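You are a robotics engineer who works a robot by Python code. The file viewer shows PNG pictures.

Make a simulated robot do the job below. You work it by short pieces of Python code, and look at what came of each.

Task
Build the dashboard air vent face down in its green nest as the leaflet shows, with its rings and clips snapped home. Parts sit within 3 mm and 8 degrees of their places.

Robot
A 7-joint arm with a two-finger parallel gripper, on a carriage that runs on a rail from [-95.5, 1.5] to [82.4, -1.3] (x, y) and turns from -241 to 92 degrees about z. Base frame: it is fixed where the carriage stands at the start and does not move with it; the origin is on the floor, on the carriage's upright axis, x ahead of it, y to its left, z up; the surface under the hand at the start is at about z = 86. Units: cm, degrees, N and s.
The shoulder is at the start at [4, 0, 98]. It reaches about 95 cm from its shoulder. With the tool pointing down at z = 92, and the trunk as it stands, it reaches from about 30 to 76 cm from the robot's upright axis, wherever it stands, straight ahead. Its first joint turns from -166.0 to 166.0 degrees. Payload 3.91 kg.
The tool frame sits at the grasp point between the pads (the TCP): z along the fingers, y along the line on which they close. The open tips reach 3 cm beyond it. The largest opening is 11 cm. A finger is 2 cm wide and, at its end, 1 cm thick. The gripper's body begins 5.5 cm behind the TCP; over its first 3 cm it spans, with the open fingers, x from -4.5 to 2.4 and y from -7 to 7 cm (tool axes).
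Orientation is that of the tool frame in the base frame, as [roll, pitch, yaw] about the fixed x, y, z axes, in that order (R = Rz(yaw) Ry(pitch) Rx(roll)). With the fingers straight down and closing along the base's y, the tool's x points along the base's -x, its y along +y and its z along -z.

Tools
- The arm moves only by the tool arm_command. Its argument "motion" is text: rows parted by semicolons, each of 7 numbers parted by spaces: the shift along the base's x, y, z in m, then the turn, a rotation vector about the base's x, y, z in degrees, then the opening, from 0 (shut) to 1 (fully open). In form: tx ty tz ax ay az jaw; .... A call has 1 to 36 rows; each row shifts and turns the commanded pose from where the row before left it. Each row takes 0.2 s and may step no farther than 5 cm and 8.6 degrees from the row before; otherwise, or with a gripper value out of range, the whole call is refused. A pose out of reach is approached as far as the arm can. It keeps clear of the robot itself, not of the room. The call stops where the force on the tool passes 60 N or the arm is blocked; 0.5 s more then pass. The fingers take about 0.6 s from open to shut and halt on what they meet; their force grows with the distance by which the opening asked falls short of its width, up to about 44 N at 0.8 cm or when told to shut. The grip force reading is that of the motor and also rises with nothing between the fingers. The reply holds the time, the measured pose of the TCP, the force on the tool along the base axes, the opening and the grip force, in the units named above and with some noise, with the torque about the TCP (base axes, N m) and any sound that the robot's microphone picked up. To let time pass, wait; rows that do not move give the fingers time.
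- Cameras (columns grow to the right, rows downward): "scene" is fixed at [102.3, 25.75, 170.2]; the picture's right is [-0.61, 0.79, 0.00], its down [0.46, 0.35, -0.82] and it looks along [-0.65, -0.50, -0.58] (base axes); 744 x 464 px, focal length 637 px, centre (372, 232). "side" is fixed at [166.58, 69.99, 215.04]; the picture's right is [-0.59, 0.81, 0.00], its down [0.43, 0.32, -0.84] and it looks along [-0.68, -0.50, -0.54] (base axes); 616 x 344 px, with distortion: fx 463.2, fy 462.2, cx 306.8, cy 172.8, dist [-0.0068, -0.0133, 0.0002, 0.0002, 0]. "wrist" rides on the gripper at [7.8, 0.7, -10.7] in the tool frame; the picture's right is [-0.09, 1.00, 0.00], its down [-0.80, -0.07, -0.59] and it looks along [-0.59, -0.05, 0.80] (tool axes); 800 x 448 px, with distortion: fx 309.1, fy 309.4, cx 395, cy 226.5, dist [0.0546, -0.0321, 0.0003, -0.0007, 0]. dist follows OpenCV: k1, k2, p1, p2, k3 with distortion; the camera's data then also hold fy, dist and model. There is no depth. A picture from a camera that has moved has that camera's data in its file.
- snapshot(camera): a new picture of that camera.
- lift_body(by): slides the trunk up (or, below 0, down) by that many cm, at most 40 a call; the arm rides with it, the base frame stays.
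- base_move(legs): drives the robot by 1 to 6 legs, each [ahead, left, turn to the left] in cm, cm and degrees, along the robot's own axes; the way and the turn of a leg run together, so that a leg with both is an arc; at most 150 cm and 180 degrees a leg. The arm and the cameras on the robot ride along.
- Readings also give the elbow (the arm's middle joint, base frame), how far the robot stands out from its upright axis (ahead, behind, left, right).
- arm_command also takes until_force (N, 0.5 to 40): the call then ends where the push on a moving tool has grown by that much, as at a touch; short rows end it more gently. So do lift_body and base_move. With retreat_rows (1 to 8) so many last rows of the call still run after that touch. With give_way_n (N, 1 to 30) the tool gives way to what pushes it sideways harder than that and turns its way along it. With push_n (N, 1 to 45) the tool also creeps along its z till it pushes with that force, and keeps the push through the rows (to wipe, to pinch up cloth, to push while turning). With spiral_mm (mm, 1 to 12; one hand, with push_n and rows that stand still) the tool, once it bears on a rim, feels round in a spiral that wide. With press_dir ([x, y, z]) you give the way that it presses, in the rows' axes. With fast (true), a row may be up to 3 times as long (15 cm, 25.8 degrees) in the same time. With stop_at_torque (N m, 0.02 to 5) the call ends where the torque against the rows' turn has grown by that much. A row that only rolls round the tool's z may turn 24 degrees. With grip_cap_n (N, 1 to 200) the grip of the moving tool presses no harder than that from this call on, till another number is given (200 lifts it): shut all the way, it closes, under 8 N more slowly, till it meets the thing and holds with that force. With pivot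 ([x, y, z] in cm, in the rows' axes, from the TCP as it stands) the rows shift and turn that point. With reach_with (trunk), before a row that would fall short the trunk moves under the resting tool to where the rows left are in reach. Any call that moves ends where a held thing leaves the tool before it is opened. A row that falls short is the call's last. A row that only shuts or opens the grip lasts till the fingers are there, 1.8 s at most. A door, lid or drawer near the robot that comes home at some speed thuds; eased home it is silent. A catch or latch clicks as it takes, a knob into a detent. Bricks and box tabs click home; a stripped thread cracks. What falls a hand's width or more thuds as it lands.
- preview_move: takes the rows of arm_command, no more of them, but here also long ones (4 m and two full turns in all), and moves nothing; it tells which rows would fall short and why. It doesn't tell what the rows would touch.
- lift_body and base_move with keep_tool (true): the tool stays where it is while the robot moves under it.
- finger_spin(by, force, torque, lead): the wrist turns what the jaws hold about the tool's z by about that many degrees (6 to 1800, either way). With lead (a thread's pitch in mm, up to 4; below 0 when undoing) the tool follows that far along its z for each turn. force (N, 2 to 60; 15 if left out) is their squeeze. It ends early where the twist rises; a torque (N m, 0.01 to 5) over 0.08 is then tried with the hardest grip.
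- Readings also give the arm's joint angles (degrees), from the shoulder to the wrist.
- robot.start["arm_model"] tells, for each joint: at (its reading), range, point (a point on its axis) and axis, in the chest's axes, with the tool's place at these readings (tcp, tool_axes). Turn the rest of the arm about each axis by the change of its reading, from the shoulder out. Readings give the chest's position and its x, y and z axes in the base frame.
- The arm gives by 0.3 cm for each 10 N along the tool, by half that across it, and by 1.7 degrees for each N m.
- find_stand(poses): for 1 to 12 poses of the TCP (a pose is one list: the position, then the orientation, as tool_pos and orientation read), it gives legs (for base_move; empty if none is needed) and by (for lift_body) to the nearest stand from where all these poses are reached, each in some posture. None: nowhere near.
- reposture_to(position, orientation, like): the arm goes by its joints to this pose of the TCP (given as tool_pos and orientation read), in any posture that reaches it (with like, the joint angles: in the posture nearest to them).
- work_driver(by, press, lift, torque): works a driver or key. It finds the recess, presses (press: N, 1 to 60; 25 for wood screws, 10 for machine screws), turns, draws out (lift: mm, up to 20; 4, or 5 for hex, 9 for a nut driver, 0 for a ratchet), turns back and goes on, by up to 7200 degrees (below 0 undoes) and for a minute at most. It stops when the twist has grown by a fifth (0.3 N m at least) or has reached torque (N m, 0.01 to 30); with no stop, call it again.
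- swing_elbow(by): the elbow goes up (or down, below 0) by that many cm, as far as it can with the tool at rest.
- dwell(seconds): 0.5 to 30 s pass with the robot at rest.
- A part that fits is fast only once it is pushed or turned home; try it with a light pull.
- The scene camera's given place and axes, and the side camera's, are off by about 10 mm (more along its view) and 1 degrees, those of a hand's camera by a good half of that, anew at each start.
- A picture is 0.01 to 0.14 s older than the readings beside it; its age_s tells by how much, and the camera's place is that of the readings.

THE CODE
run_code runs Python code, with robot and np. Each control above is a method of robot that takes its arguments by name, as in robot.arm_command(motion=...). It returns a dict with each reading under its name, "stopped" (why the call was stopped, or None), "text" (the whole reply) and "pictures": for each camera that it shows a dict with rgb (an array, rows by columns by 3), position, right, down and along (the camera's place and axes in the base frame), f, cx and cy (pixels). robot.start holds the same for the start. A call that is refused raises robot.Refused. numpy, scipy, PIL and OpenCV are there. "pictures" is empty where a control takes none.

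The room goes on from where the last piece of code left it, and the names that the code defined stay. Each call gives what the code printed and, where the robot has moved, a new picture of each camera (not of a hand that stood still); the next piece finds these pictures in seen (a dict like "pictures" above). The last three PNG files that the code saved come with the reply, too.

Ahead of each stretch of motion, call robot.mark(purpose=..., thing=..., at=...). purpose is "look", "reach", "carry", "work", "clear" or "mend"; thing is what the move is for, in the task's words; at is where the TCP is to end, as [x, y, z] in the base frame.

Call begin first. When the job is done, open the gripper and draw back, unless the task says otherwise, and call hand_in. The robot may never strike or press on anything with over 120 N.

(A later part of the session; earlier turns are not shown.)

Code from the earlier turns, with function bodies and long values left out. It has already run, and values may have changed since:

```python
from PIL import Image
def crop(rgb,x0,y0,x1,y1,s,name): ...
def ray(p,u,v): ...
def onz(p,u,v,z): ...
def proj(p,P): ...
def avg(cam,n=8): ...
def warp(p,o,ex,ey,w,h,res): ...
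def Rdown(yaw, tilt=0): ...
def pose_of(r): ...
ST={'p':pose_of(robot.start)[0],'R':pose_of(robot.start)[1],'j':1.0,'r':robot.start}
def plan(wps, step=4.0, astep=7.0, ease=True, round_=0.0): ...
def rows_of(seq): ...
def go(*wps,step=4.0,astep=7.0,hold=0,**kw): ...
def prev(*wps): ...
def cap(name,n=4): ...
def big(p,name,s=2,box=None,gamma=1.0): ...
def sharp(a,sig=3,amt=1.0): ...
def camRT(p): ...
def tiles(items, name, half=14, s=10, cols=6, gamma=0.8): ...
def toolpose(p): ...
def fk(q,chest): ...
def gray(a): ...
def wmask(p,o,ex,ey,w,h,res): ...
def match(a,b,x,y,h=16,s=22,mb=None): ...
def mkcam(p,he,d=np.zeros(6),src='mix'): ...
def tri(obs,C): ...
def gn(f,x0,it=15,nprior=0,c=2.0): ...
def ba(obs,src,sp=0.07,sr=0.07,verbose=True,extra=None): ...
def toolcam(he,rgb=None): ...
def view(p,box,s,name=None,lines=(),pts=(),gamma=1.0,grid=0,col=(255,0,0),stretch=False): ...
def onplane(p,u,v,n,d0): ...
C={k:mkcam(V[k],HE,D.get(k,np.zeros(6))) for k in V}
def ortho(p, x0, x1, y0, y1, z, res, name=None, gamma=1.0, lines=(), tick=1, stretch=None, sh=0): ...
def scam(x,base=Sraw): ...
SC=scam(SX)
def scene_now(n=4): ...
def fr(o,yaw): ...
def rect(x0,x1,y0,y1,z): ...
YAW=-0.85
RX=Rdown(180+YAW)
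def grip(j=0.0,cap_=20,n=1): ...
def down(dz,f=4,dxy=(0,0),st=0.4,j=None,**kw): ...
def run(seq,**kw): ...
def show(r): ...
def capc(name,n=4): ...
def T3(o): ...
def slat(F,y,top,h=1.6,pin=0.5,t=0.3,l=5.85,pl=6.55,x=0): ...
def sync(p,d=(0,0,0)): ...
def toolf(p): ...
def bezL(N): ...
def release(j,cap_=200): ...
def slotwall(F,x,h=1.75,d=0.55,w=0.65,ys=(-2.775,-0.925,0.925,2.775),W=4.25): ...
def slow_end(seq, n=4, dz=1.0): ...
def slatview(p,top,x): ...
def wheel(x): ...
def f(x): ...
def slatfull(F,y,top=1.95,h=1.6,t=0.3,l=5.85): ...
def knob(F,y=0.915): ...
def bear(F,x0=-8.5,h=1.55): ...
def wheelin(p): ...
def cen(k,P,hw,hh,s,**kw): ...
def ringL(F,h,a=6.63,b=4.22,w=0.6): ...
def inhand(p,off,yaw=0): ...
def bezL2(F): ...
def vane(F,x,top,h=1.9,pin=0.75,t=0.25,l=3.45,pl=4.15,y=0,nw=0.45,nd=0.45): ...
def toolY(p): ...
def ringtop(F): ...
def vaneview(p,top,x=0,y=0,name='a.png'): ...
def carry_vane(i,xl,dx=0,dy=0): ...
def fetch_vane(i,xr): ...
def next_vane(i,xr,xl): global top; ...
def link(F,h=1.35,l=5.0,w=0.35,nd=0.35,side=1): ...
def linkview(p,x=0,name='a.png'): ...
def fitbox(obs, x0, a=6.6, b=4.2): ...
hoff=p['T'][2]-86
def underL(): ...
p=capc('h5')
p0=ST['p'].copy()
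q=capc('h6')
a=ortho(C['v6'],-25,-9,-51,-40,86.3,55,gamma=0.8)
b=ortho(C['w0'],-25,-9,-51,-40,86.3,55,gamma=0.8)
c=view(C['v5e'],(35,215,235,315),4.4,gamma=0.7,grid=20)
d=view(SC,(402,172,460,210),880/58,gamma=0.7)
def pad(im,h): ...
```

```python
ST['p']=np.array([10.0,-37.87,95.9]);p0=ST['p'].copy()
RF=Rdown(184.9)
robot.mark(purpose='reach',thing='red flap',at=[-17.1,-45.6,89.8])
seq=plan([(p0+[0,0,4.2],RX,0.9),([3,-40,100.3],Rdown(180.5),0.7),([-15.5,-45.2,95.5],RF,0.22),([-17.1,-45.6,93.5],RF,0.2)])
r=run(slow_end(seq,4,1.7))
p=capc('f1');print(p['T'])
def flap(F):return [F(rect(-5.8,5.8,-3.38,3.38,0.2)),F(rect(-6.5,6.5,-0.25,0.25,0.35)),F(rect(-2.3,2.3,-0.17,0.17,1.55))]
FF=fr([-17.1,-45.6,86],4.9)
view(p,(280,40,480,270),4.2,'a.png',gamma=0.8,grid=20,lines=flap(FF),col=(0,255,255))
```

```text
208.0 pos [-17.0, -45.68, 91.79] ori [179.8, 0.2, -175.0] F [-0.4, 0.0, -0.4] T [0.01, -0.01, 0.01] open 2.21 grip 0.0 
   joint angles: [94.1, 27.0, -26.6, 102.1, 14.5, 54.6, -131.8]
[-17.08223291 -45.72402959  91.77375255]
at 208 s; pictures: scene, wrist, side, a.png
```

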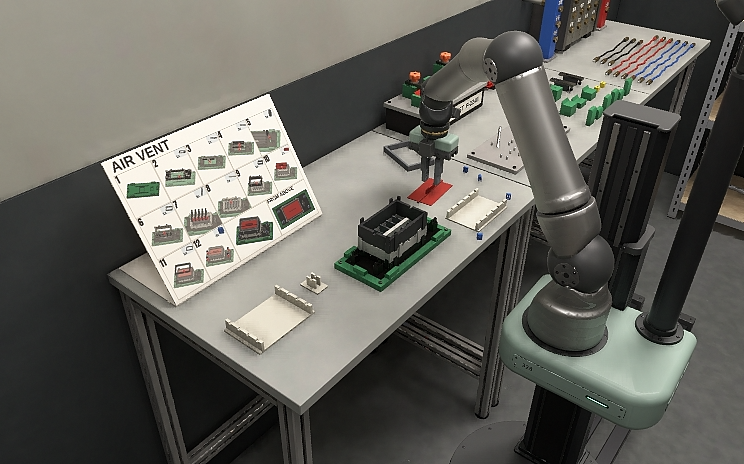

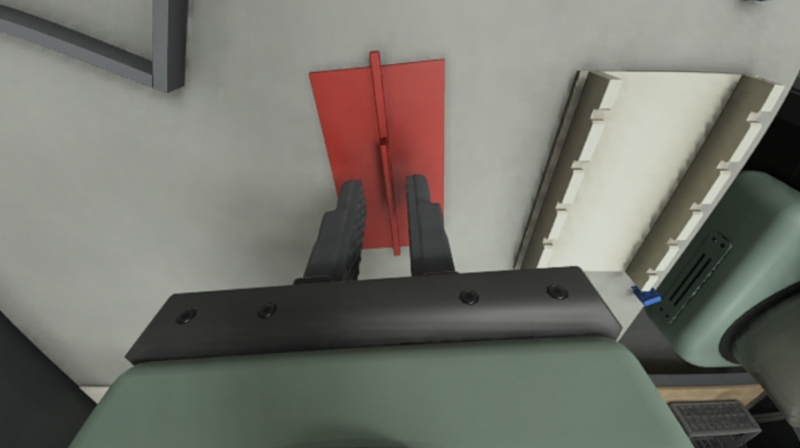

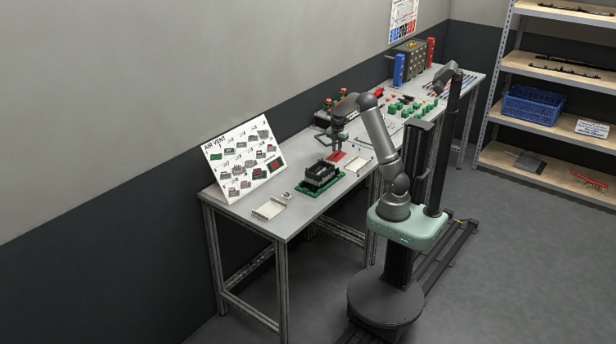

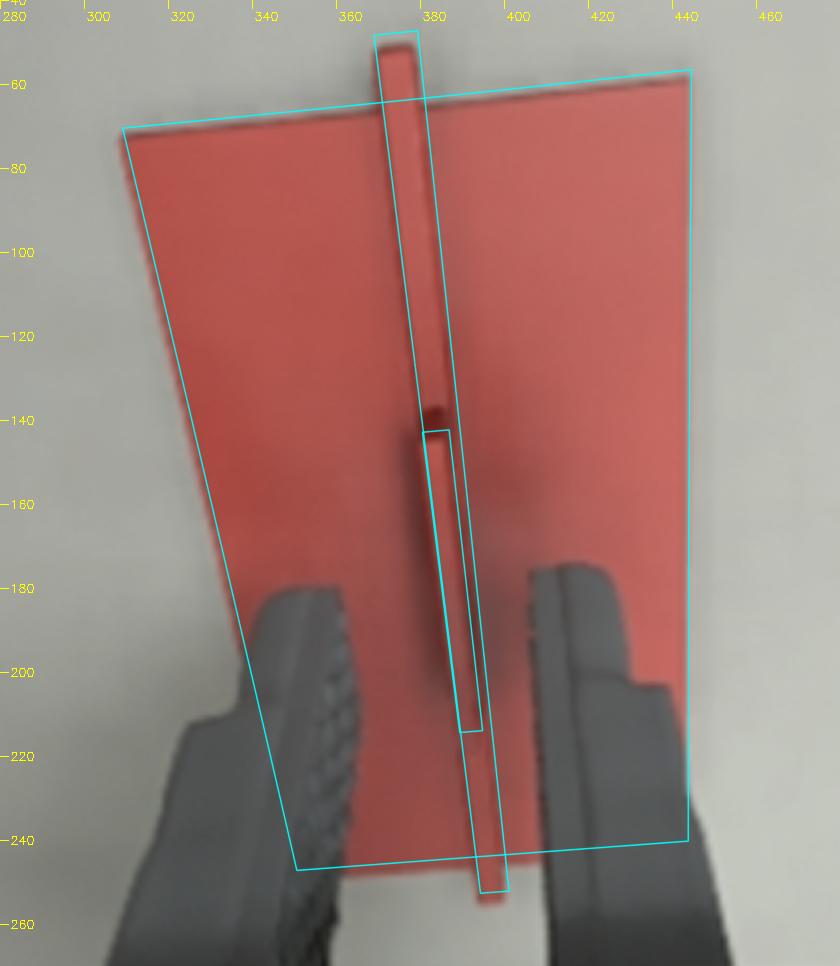

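```python
r=run([(np.array([-17.0,-45.52,z]),RF,j) for z,j in((91.0,0.18),(90.35,0.16),(89.95,0.15),(89.8,0.14))],until_force=5)
r=grip(0.0,20)
p=capc('f2');print(p['T']);foff=p['T'][2]-86;g0=ST['p'].copy()
BZ0=np.array([9.9,-37.87,87.4]);BZ=fr(BZ0,YAW);HT=7.6
t=BZ([0,0,0]);robot.mark(purpose='carry',thing='red flap into the housing',at=[t[0],t[1],98.1])
seq=plan([(g0+[0.3,0,4],RF,0),(g0+[7,2,11],Rdown(183),0),([t[0]-4,t[1]-1,101],RX,0),([t[0],t[1],100.7],RX,0)],step=3.5)
r=run(slow_end(seq,6,1.4))
p=capc('f3');print(p['T'],foff)
def housL():return [BZ(rect(-6.6,-6.0,-4.2,-0.35,HT)),BZ(rect(-6.6,-6.0,0.35,4.2,HT)),BZ(rect(-6,6,-3.6,3.6,HT))]
view(p,(250,10,500,280),4.5,'a.png',gamma=0.6,grid=20,lines=housL()+flap(inhand(p,[0,0,-foff]))[:2],col=(0,255,255))
```

```text
209.5 pos [-16.98, -45.58, 89.66] ori [179.8, 0.2, -175.0] F [0.2, 0.0, 0.2] T [0.0, -0.02, -0.04] open 1.5 grip 0.1 
   joint angles: [94.6, 28.6, -25.9, 103.5, 15.5, 51.7, -132.6]
210.3 pos [-16.99, -45.58, 89.66] ori [179.8, 0.2, -175.0] F [0.0, -0.1, 0.4] T [-0.01, -0.02, 0.01] open 0.22 grip 23.2 
   mean force: [-0.3, 0.2, -0.07] | joint angles: [94.6, 28.6, -25.9, 103.5, 15.5, 51.7, -132.6]
[-16.98125364 -45.57031394  89.62708262]
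214.1 pos [9.99, -38.04, 99.22] ori [180.0, 0.1, 179.3] F [-0.3, -0.9, 0.0] T [0.02, 0.01, 0.02] open 0.22 grip 23.0 
   joint angles: [63.5, 3.4, -18.3, 119.1, 1.4, 57.7, -81.8]
[  9.9780619  -37.92744992  99.21437485] 3.627082619952347
at 214 s; pictures: scene, wrist, side, a.png
```

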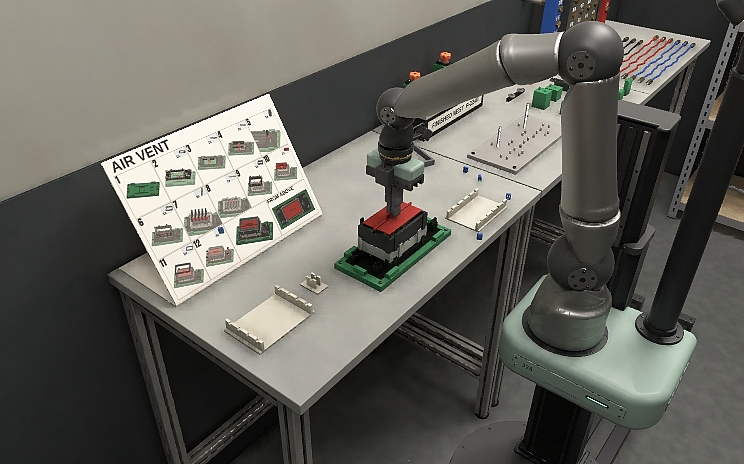

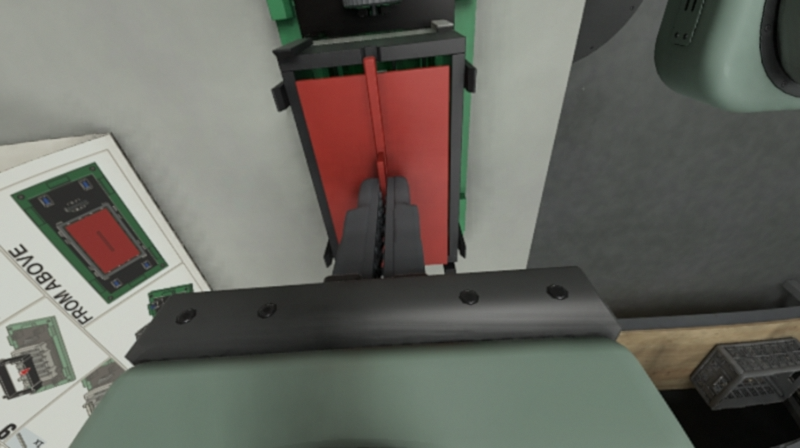

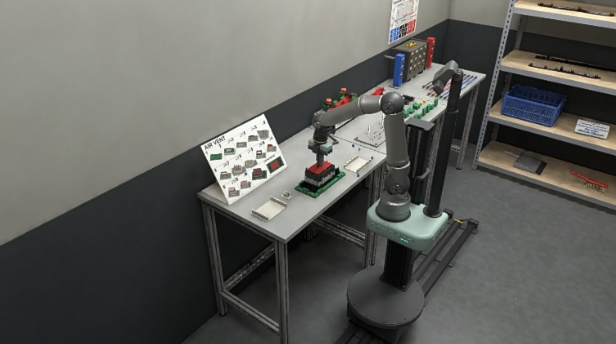

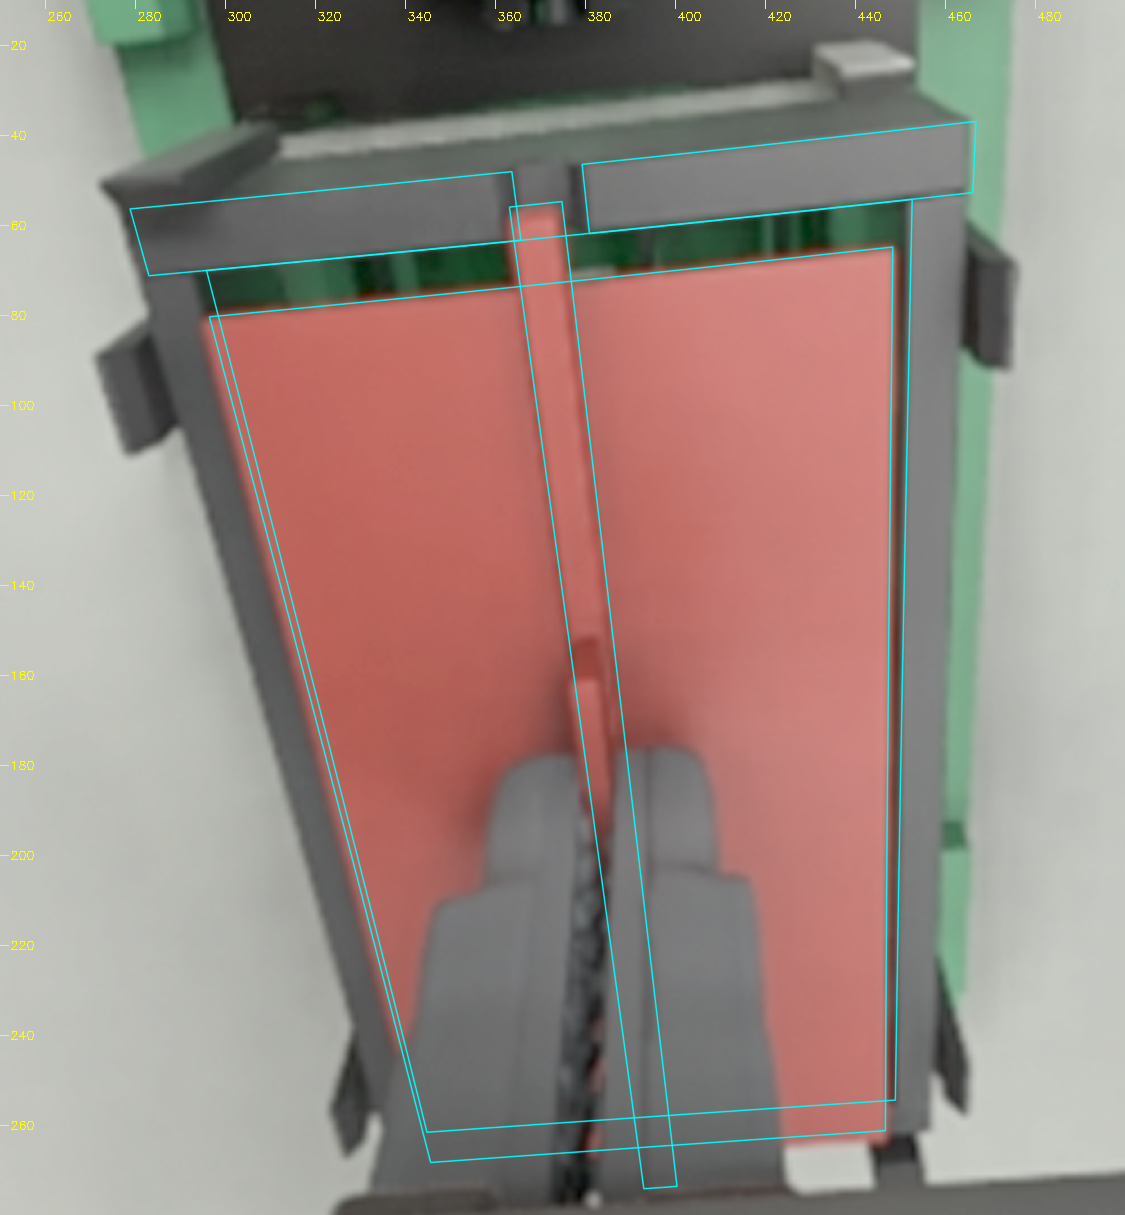

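```python
r=down(1.9,2.5,(-0.1,0.02),st=0.16)
p=capc('f4');print(p['T'],ST['p'],p['T'][2]-foff)
view(p,(250,10,500,280),3.6,'a.png',gamma=0.6,grid=20,lines=housL(),col=(0,255,255))
```

```text
216.4 pos [9.68, -37.87, 98.1] ori [180.0, 0.1, 179.3] F [-0.7, -0.3, 0.4] T [0.01, 0.0, -0.02] open 0.22 grip 23.4 STOP
   joint angles: [63.6, 4.2, -18.5, 120.1, 1.8, 55.8, -82.4] | stopped in row 9: the force on the tool changed by as much as was asked; the commanded pose now lies on the ro
[  9.71449463 -37.91406946  98.02018744] [  9.8  -37.85  98.1 ] 94.39310481757545
at 216 s; pictures: scene, wrist, side, a.png
```

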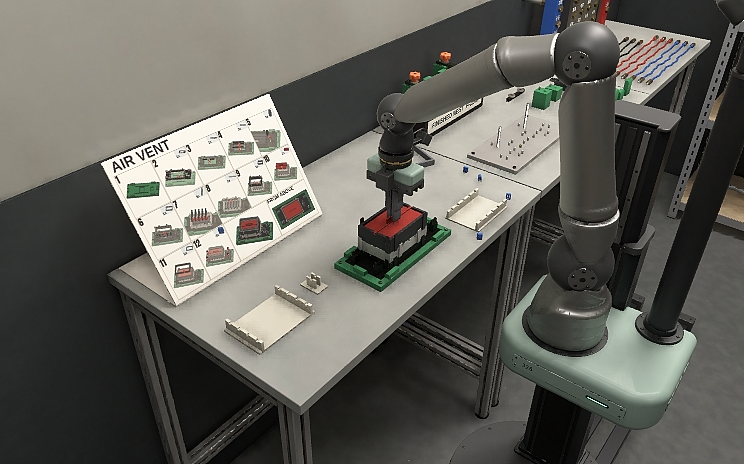

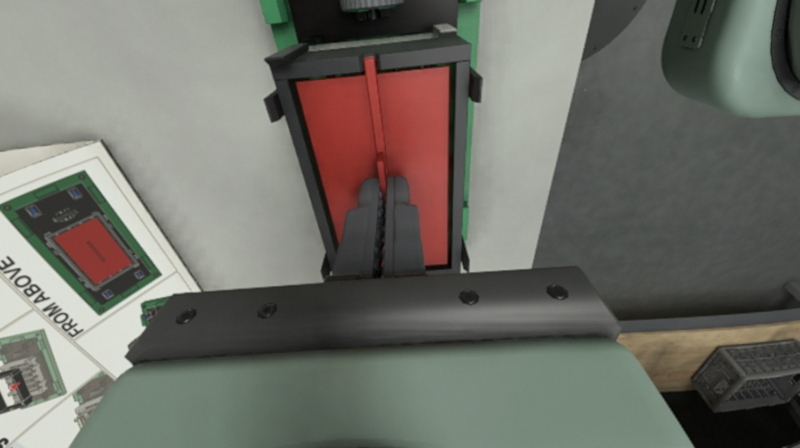

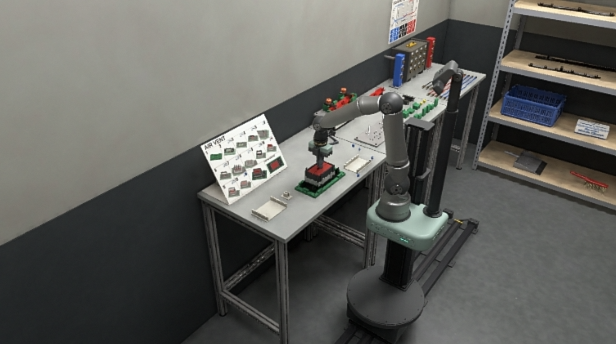

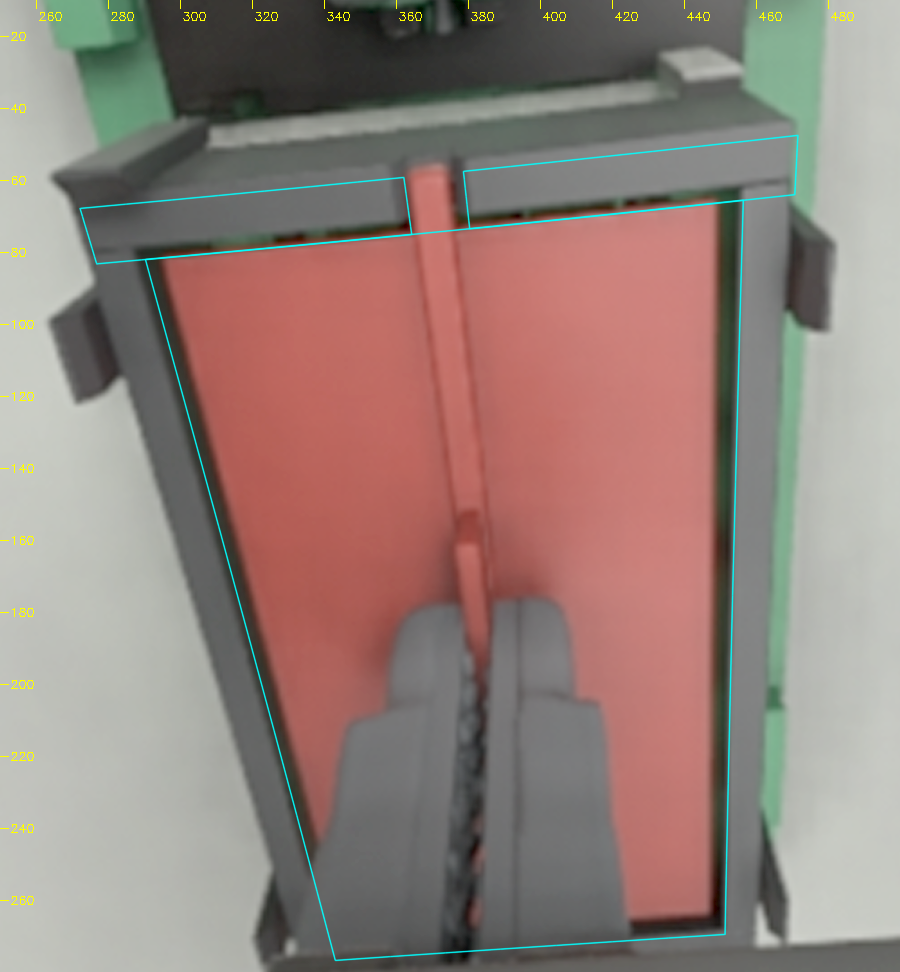

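```python
P=[-26,-59,86.7]
for k in C:
    uv=proj(C[k],P)[0]
    d=np.array(P)-C[k]['position']
    if d@C[k]['along']>0 and 20<uv[0]<780 and 20<uv[1]<430: print(k,uv.round(0),round(np.linalg.norm(d),1),np.round(C[k]['position'],1))
sc=scene_now(6)
C['sc10']=sc
view(sc,(370,125,450,180),12,'a.png',grid=10,gamma=0.7)
print(ST['p'],ST['j'])
```

```text
nest [119. 310.] 52.0 [ 10.3 -31.5 111.8]
w3 [162. 361.] 45.6 [  3.  -29.6 106. ]
w4 [152. 378.] 44.9 [  3.  -29.6 104.2]
w5 [150. 379.] 44.9 [  3.1 -29.7 104.2]
w6 [103. 326.] 49.4 [  9.8 -32.9 108.6]
v1a [284. 395.] 43.3 [ -9.4 -23.3 104.8]
v1c [276. 417.] 42.4 [ -9.1 -23.4 102.4]
v1d [ 61. 358.] 54.9 [ 15.7 -29.8 107.3]
v1e [ 58. 362.] 54.8 [ 15.7 -29.8 106.8]
v1f [ 50. 367.] 54.3 [ 15.7 -30.  105.9]
v1g [ 51. 367.] 54.3 [ 15.7 -30.  105.9]
v2a [300. 413.] 41.5 [-11.7 -23.5 102.6]
v2d [ 82. 354.] 53.4 [ 13.4 -29.7 107.7]
v2e [ 71. 366.] 52.9 [ 13.6 -29.8 106.1]
v3a [324. 415.] 40.7 [-14.4 -23.3 102.3]
v3d [ 98. 355.] 51.7 [ 11.3 -29.7 107.4]
v3e [ 88. 370.] 51.2 [ 11.3 -29.5 105.8]
v4a [346. 412.] 40.0 [-16.8 -23.4 102.5]
v4d [116. 352.] 50.3 [  9.2 -29.8 107.6]
v4e [104. 369.] 49.5 [  9.1 -29.7 105.6]
v5a [370. 412.] 39.6 [-19.5 -23.2 102.4]
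v5d [133. 354.] 48.8 [  7.  -29.7 107.4]
v5e [124. 368.] 48.2 [  7.  -29.5 105.9]
v6 [ 76. 307.] 50.1 [ 10.1 -32.9 109.7]
k2 [ 48. 242.] 47.6 [ 15.8 -41.8 101.6]
k3 [ 47. 242.] 47.6 [ 15.8 -41.8 101.7]
[  9.8  -37.85  98.1 ] 0.0
at 216 s; pictures: a.png
```

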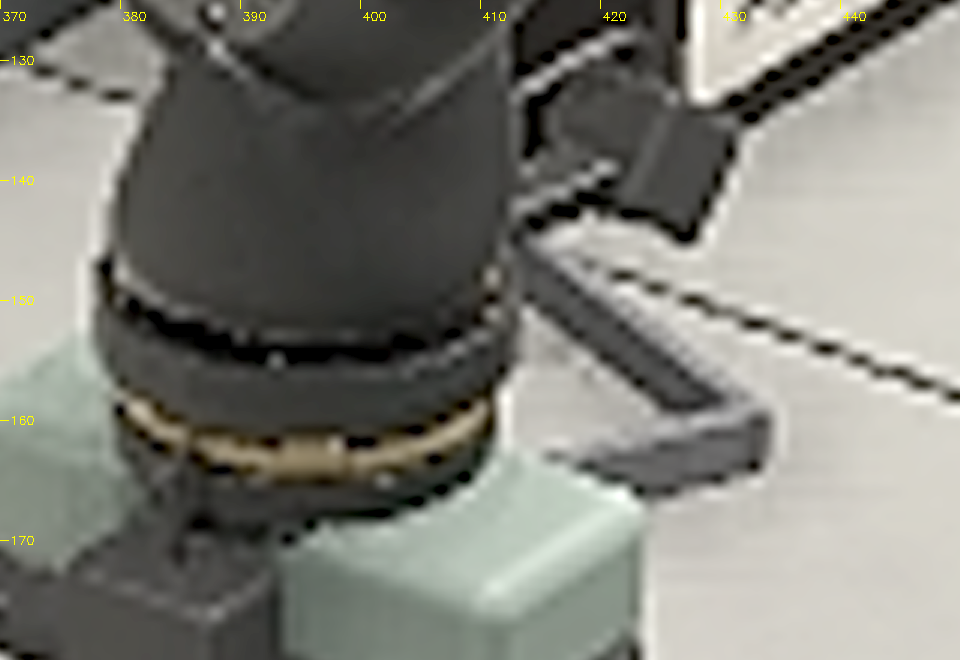

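```python
C['SC']=SC
view(SC,(375,130,445,180),12,'a.png',grid=10,gamma=0.7)
a=cen('v5a',P,80,36,7,grid=10,gamma=0.6);b=cen('v1a',P,80,50,7,grid=10,gamma=0.6)
Image.fromarray(np.vstack([a,b])).save('b.png')
a=cen('w6',P,80,45,7,grid=10,gamma=0.6);b=cen('k2',P,48,40,7,grid=10,gamma=0.6)
b=np.pad(b,((0,0),(0,a.shape[1]-b.shape[1]),(0,0)))
Image.fromarray(np.vstack([a,b])).save('c.png')
```

```text
at 216 s; pictures: a.png, b.png, c.png
```

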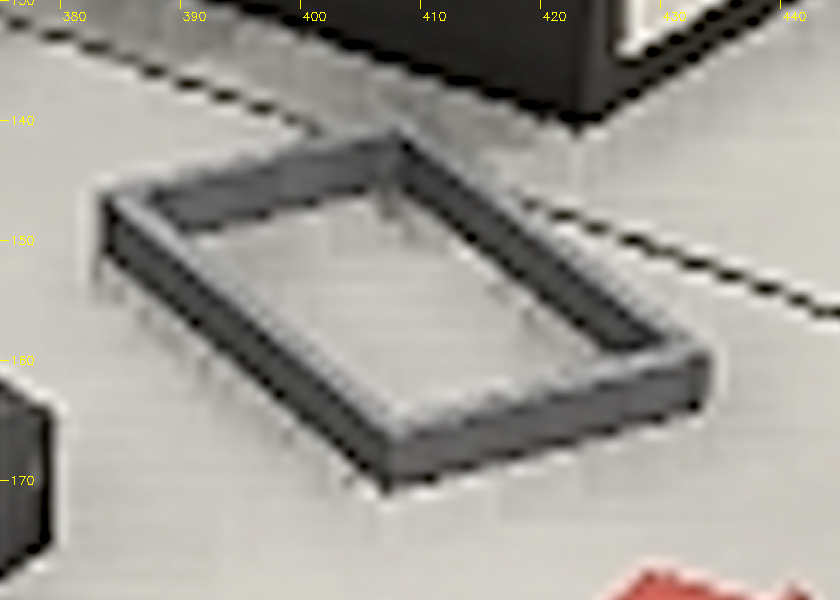

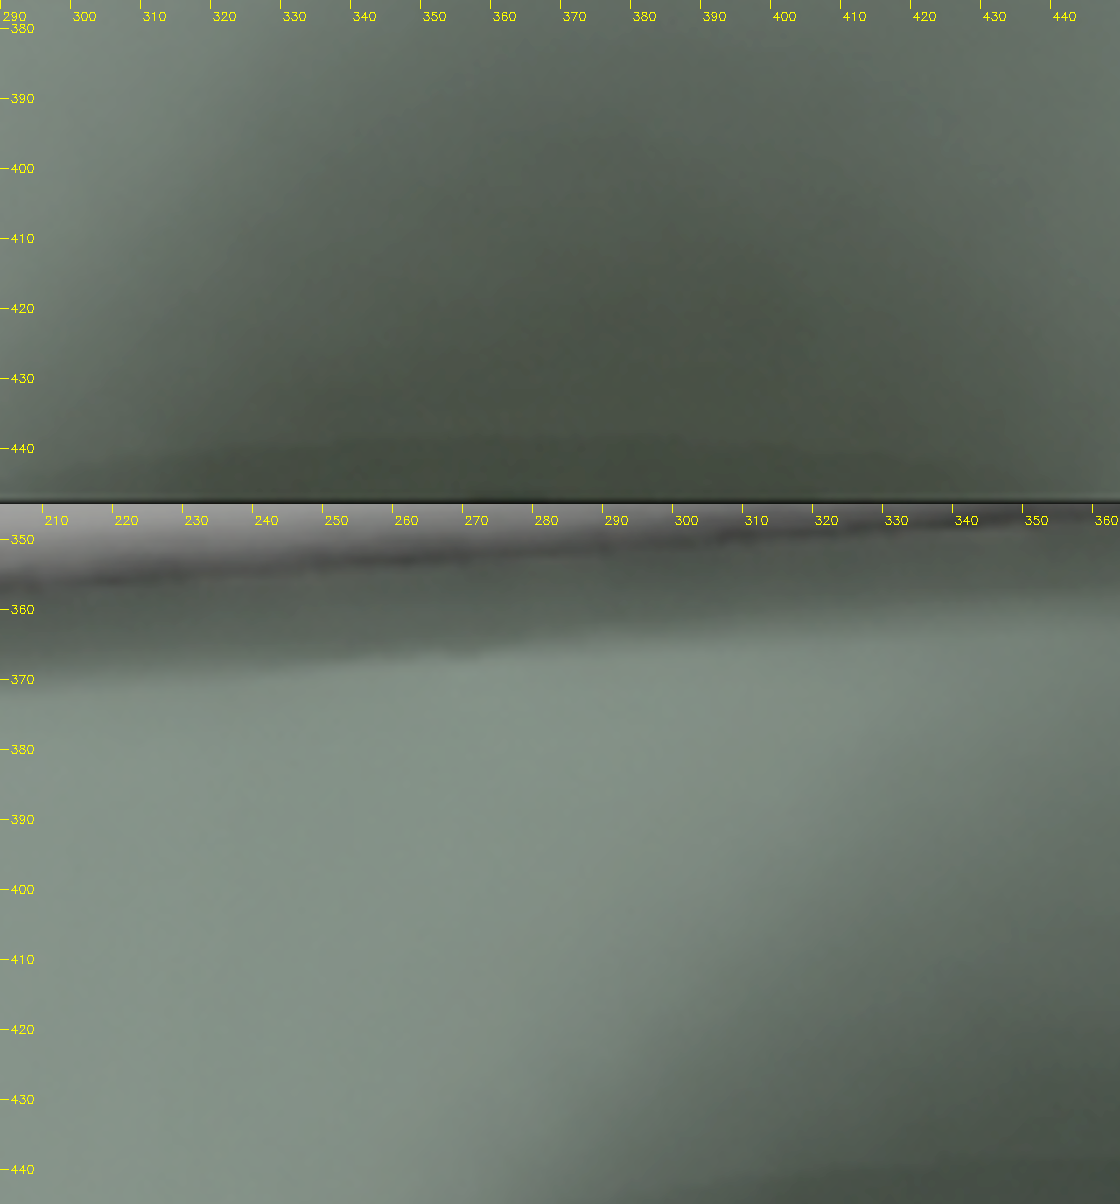

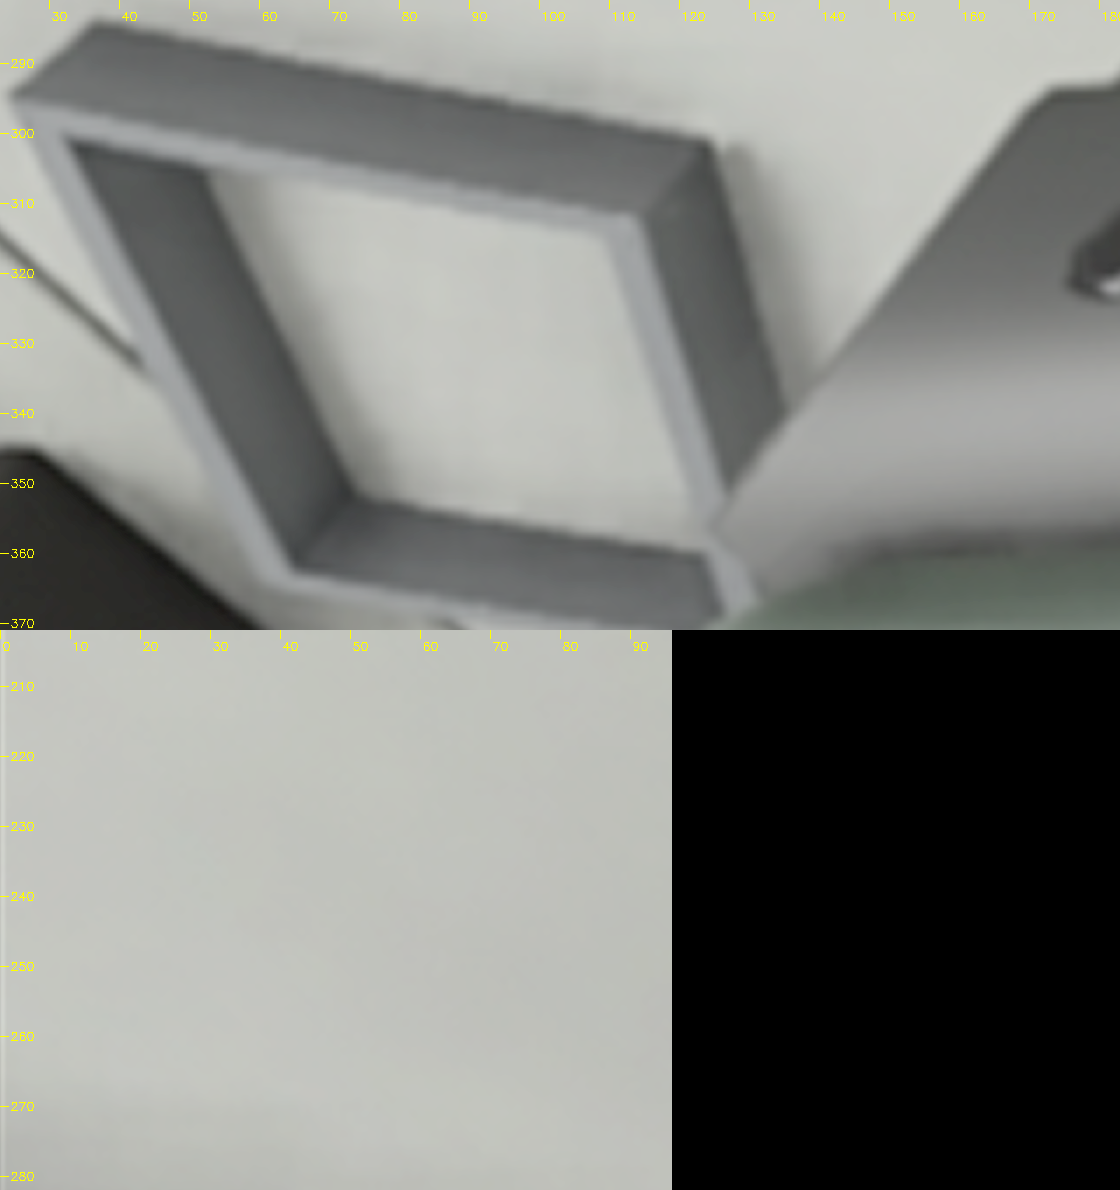

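```python
for uv in [(383.2,145.8),(407.7,140.7),(434.3,159),(407.5,166.5)]: print(onz(SC,*uv,87.5).round(2) if True else '')
for uv in [(24,294.5),(114,311.5),(60.5,364.5)]: print(onz(C['w6'],*uv,87.5).round(2))
for uv in [(36.5,284),(124,301)]: print(onz(C['w6'],*uv,86).round(2))
```

```text
[-27.38 -68.13  87.5 ]
[-34.18 -64.54  87.5 ]
[-29.74 -52.64  87.5 ]
[-21.88 -55.95  87.5 ]
[-29.65 -52.55  87.5 ]
[-21.98 -55.88  87.5 ]
[-35.17 -64.62  87.5 ]
[-29.69 -52.6   86.  ]
[-22.07 -56.    86.  ]
at 216 s; pictures: none, as the robot has not moved
```

```python
obs=[(C['w6'],(1,1,1),(24,294.5)),(C['w6'],(1,-1,1),(114,311.5)),(C['w6'],(-1,1,1),(60.5,364.5)),(C['w6'],(1,1,0),(36.5,284)),(C['w6'],(1,-1,0),(124,301)),
     (SC,(1,1,1),(434.3,159)),(SC,(1,-1,1),(407.5,166.5)),(SC,(-1,-1,1),(383.2,145.8)),(SC,(1,-1,0),(407.2,170.8)),(SC,(1,1,0),(433.5,163.8))]
xr=fitbox(obs,[-28.5,-60.3,66.5,1.5])
view(SC,(300,40,560,260),4,'a.png',grid=20,gamma=0.7)
for uv in [(423.5,141),(375,123),(460,119)]: print(onz(SC,*uv,86).round(1))
sd=robot.snapshot(camera='side')['pictures']['side'];Image.fromarray(sd['rgb']).resize((1232,688),Image.BICUBIC).save('b.png')
Image.fromarray(SC['rgb']).resize((1488,928),Image.BICUBIC).save('c.png')
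print(ST['r']['text'])
```

```text
[-28.6  -60.33  65.82   1.47] [-0.1  0.   0.3  0.7  0.5 -0.2 -0.4 -0.1  0.2  0.1  0.2  0.2  0.2 -0.2
  0.4  0.   0.3  0.3  0.6  0.2]
[-39.3 -62.5  86. ]
[-40.2 -80.8  86. ]
[-58.6 -62.   86. ]
time_s: 216.4
tool_pos: [9.68, -37.87, 98.1]
orientation: [180.0, 0.1, 179.3]
contact_force: [-0.7, -0.3, 0.4]
torque: [0.01, 0.0, -0.02]
opening: 0.22
grip_force: 23.4
joint angles: [63.6, 4.2, -18.5, 120.1, 1.8, 55.8, -82.4]
elbow: [6.05, -6.25, 135.42]
joints allow a turn about the tool's z of: [250.0, -90.0]
trunk travel left (down, up): [-42.5, 16.5]
robot x, y, heading: [0.23, 0.29, 0.3]
stands out: [103.6, 116.7, 22.0, 43.5]
chest position: [0.03, -0.02, 98.13]
chest axes: [[1.0, 0.0, 0.0], [0.0, 1.0, 0.0], [0.0, 0.0, 1.0]]
stopped in row 9: the force on the tool changed by as much as was asked; the commanded pose now lies on the row's line, as far along as the tool got
at 216 s; pictures: a.png, b.png, c.png
```

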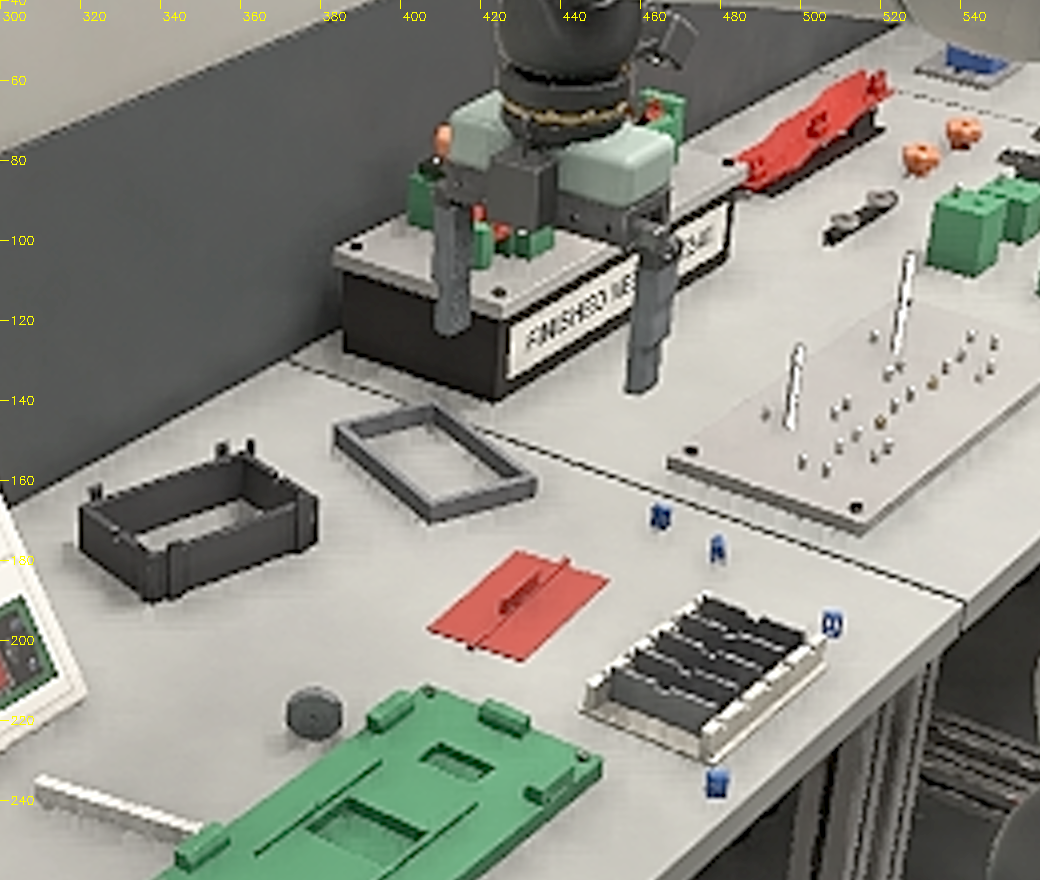

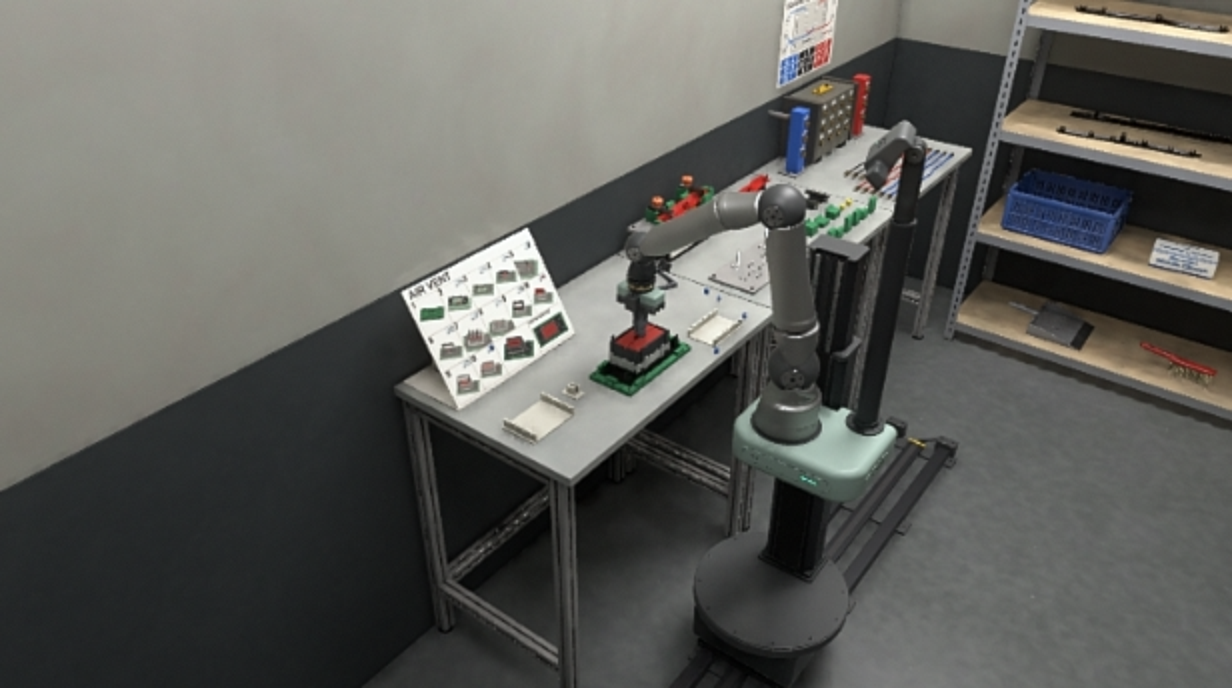

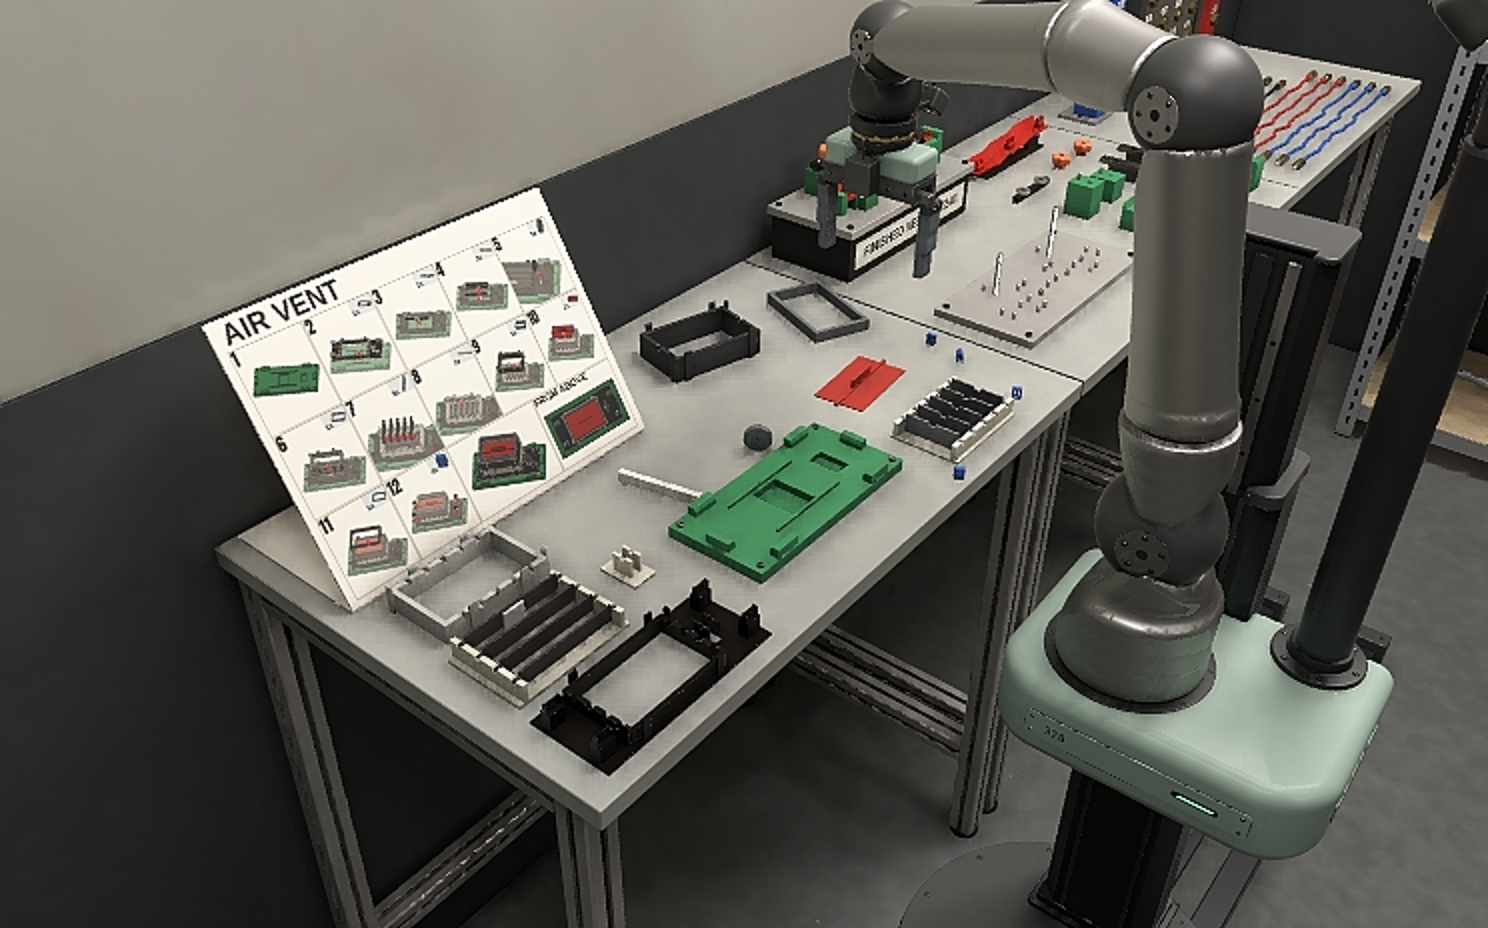

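```python
RD=Rdown(65.8)
robot.mark(purpose='clear',thing='red flap',at=[9.8,-37.85,101])
r=release(0.14)
p0=ST['p'].copy()
wps=[(p0+[0,0,3.0],RX,0.14),(p0+[-4,-2.5,4.5],Rdown(168),0.25),([-28.6,-60.33,93.5],RD,0.93)]
prev(*wps)
```

```text
216.8 pos [9.68, -37.87, 98.1] ori [180.0, 0.2, 179.3] F [-1.1, 0.4, -0.1] T [0.03, -0.01, 0.03] open 1.55 grip 0.1 
   mean force: [0.23, 0.1, 0.28] | joint angles: [63.6, 4.2, -18.5, 120.2, 1.8, 55.8, -82.4]
every row is in reach
at 217 s; pictures: scene, wrist, side
```

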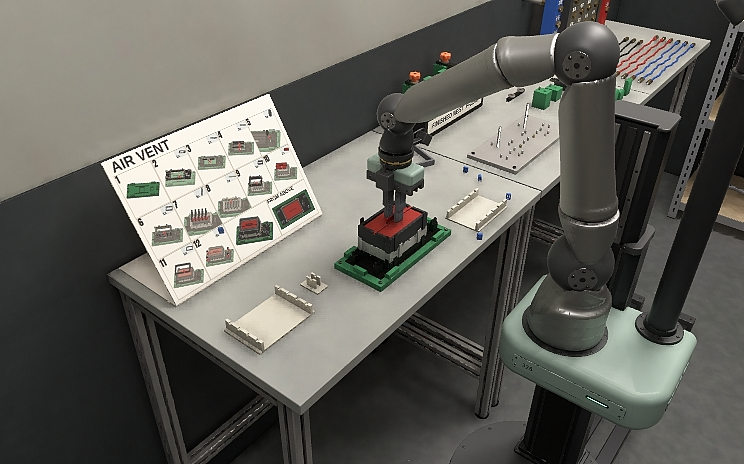

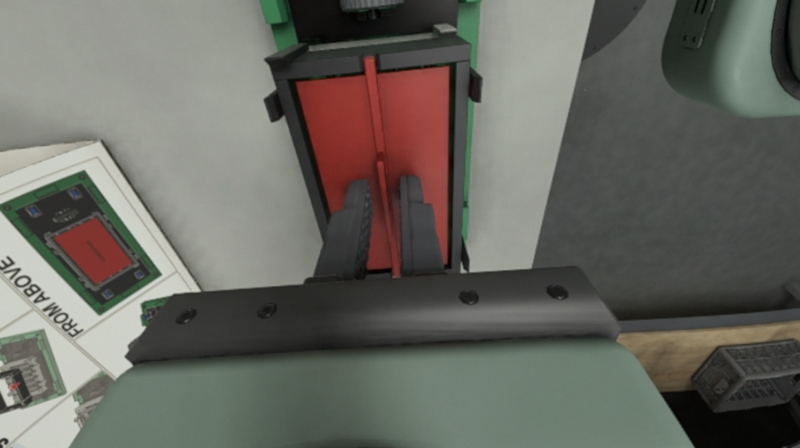

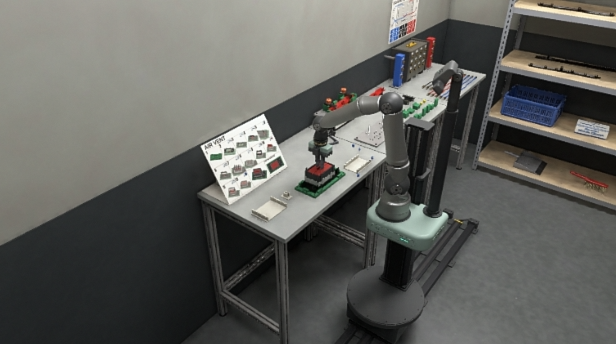

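```python
capc('f5')
robot.mark(purpose='reach',thing='dark ring',at=[-28.6,-60.33,89.25])
seq=slow_end(plan(wps),3,1.0)
print(len(seq));r=run(seq)
p=capc('d1');print(p['T'])
F=fr([xr[0],xr[1],86],xr[2])
view(p,(200,0,600,300),3,'a.png',lines=ringL(F,1.5,6.6,4.2),gamma=0.8)
```

```text
23
221.7 pos [-28.63, -60.32, 92.55] ori [-179.9, 0.1, 66.1] F [0.1, 0.7, 0.9] T [0.04, 0.01, -0.03] open 10.24 grip 0.0 
   joint angles: [103.2, 57.8, -38.3, 49.9, 32.0, 80.5, -18.0]
[-28.68780617 -60.41485046  92.5582965 ]
at 222 s; pictures: scene, wrist, side, a.png
```

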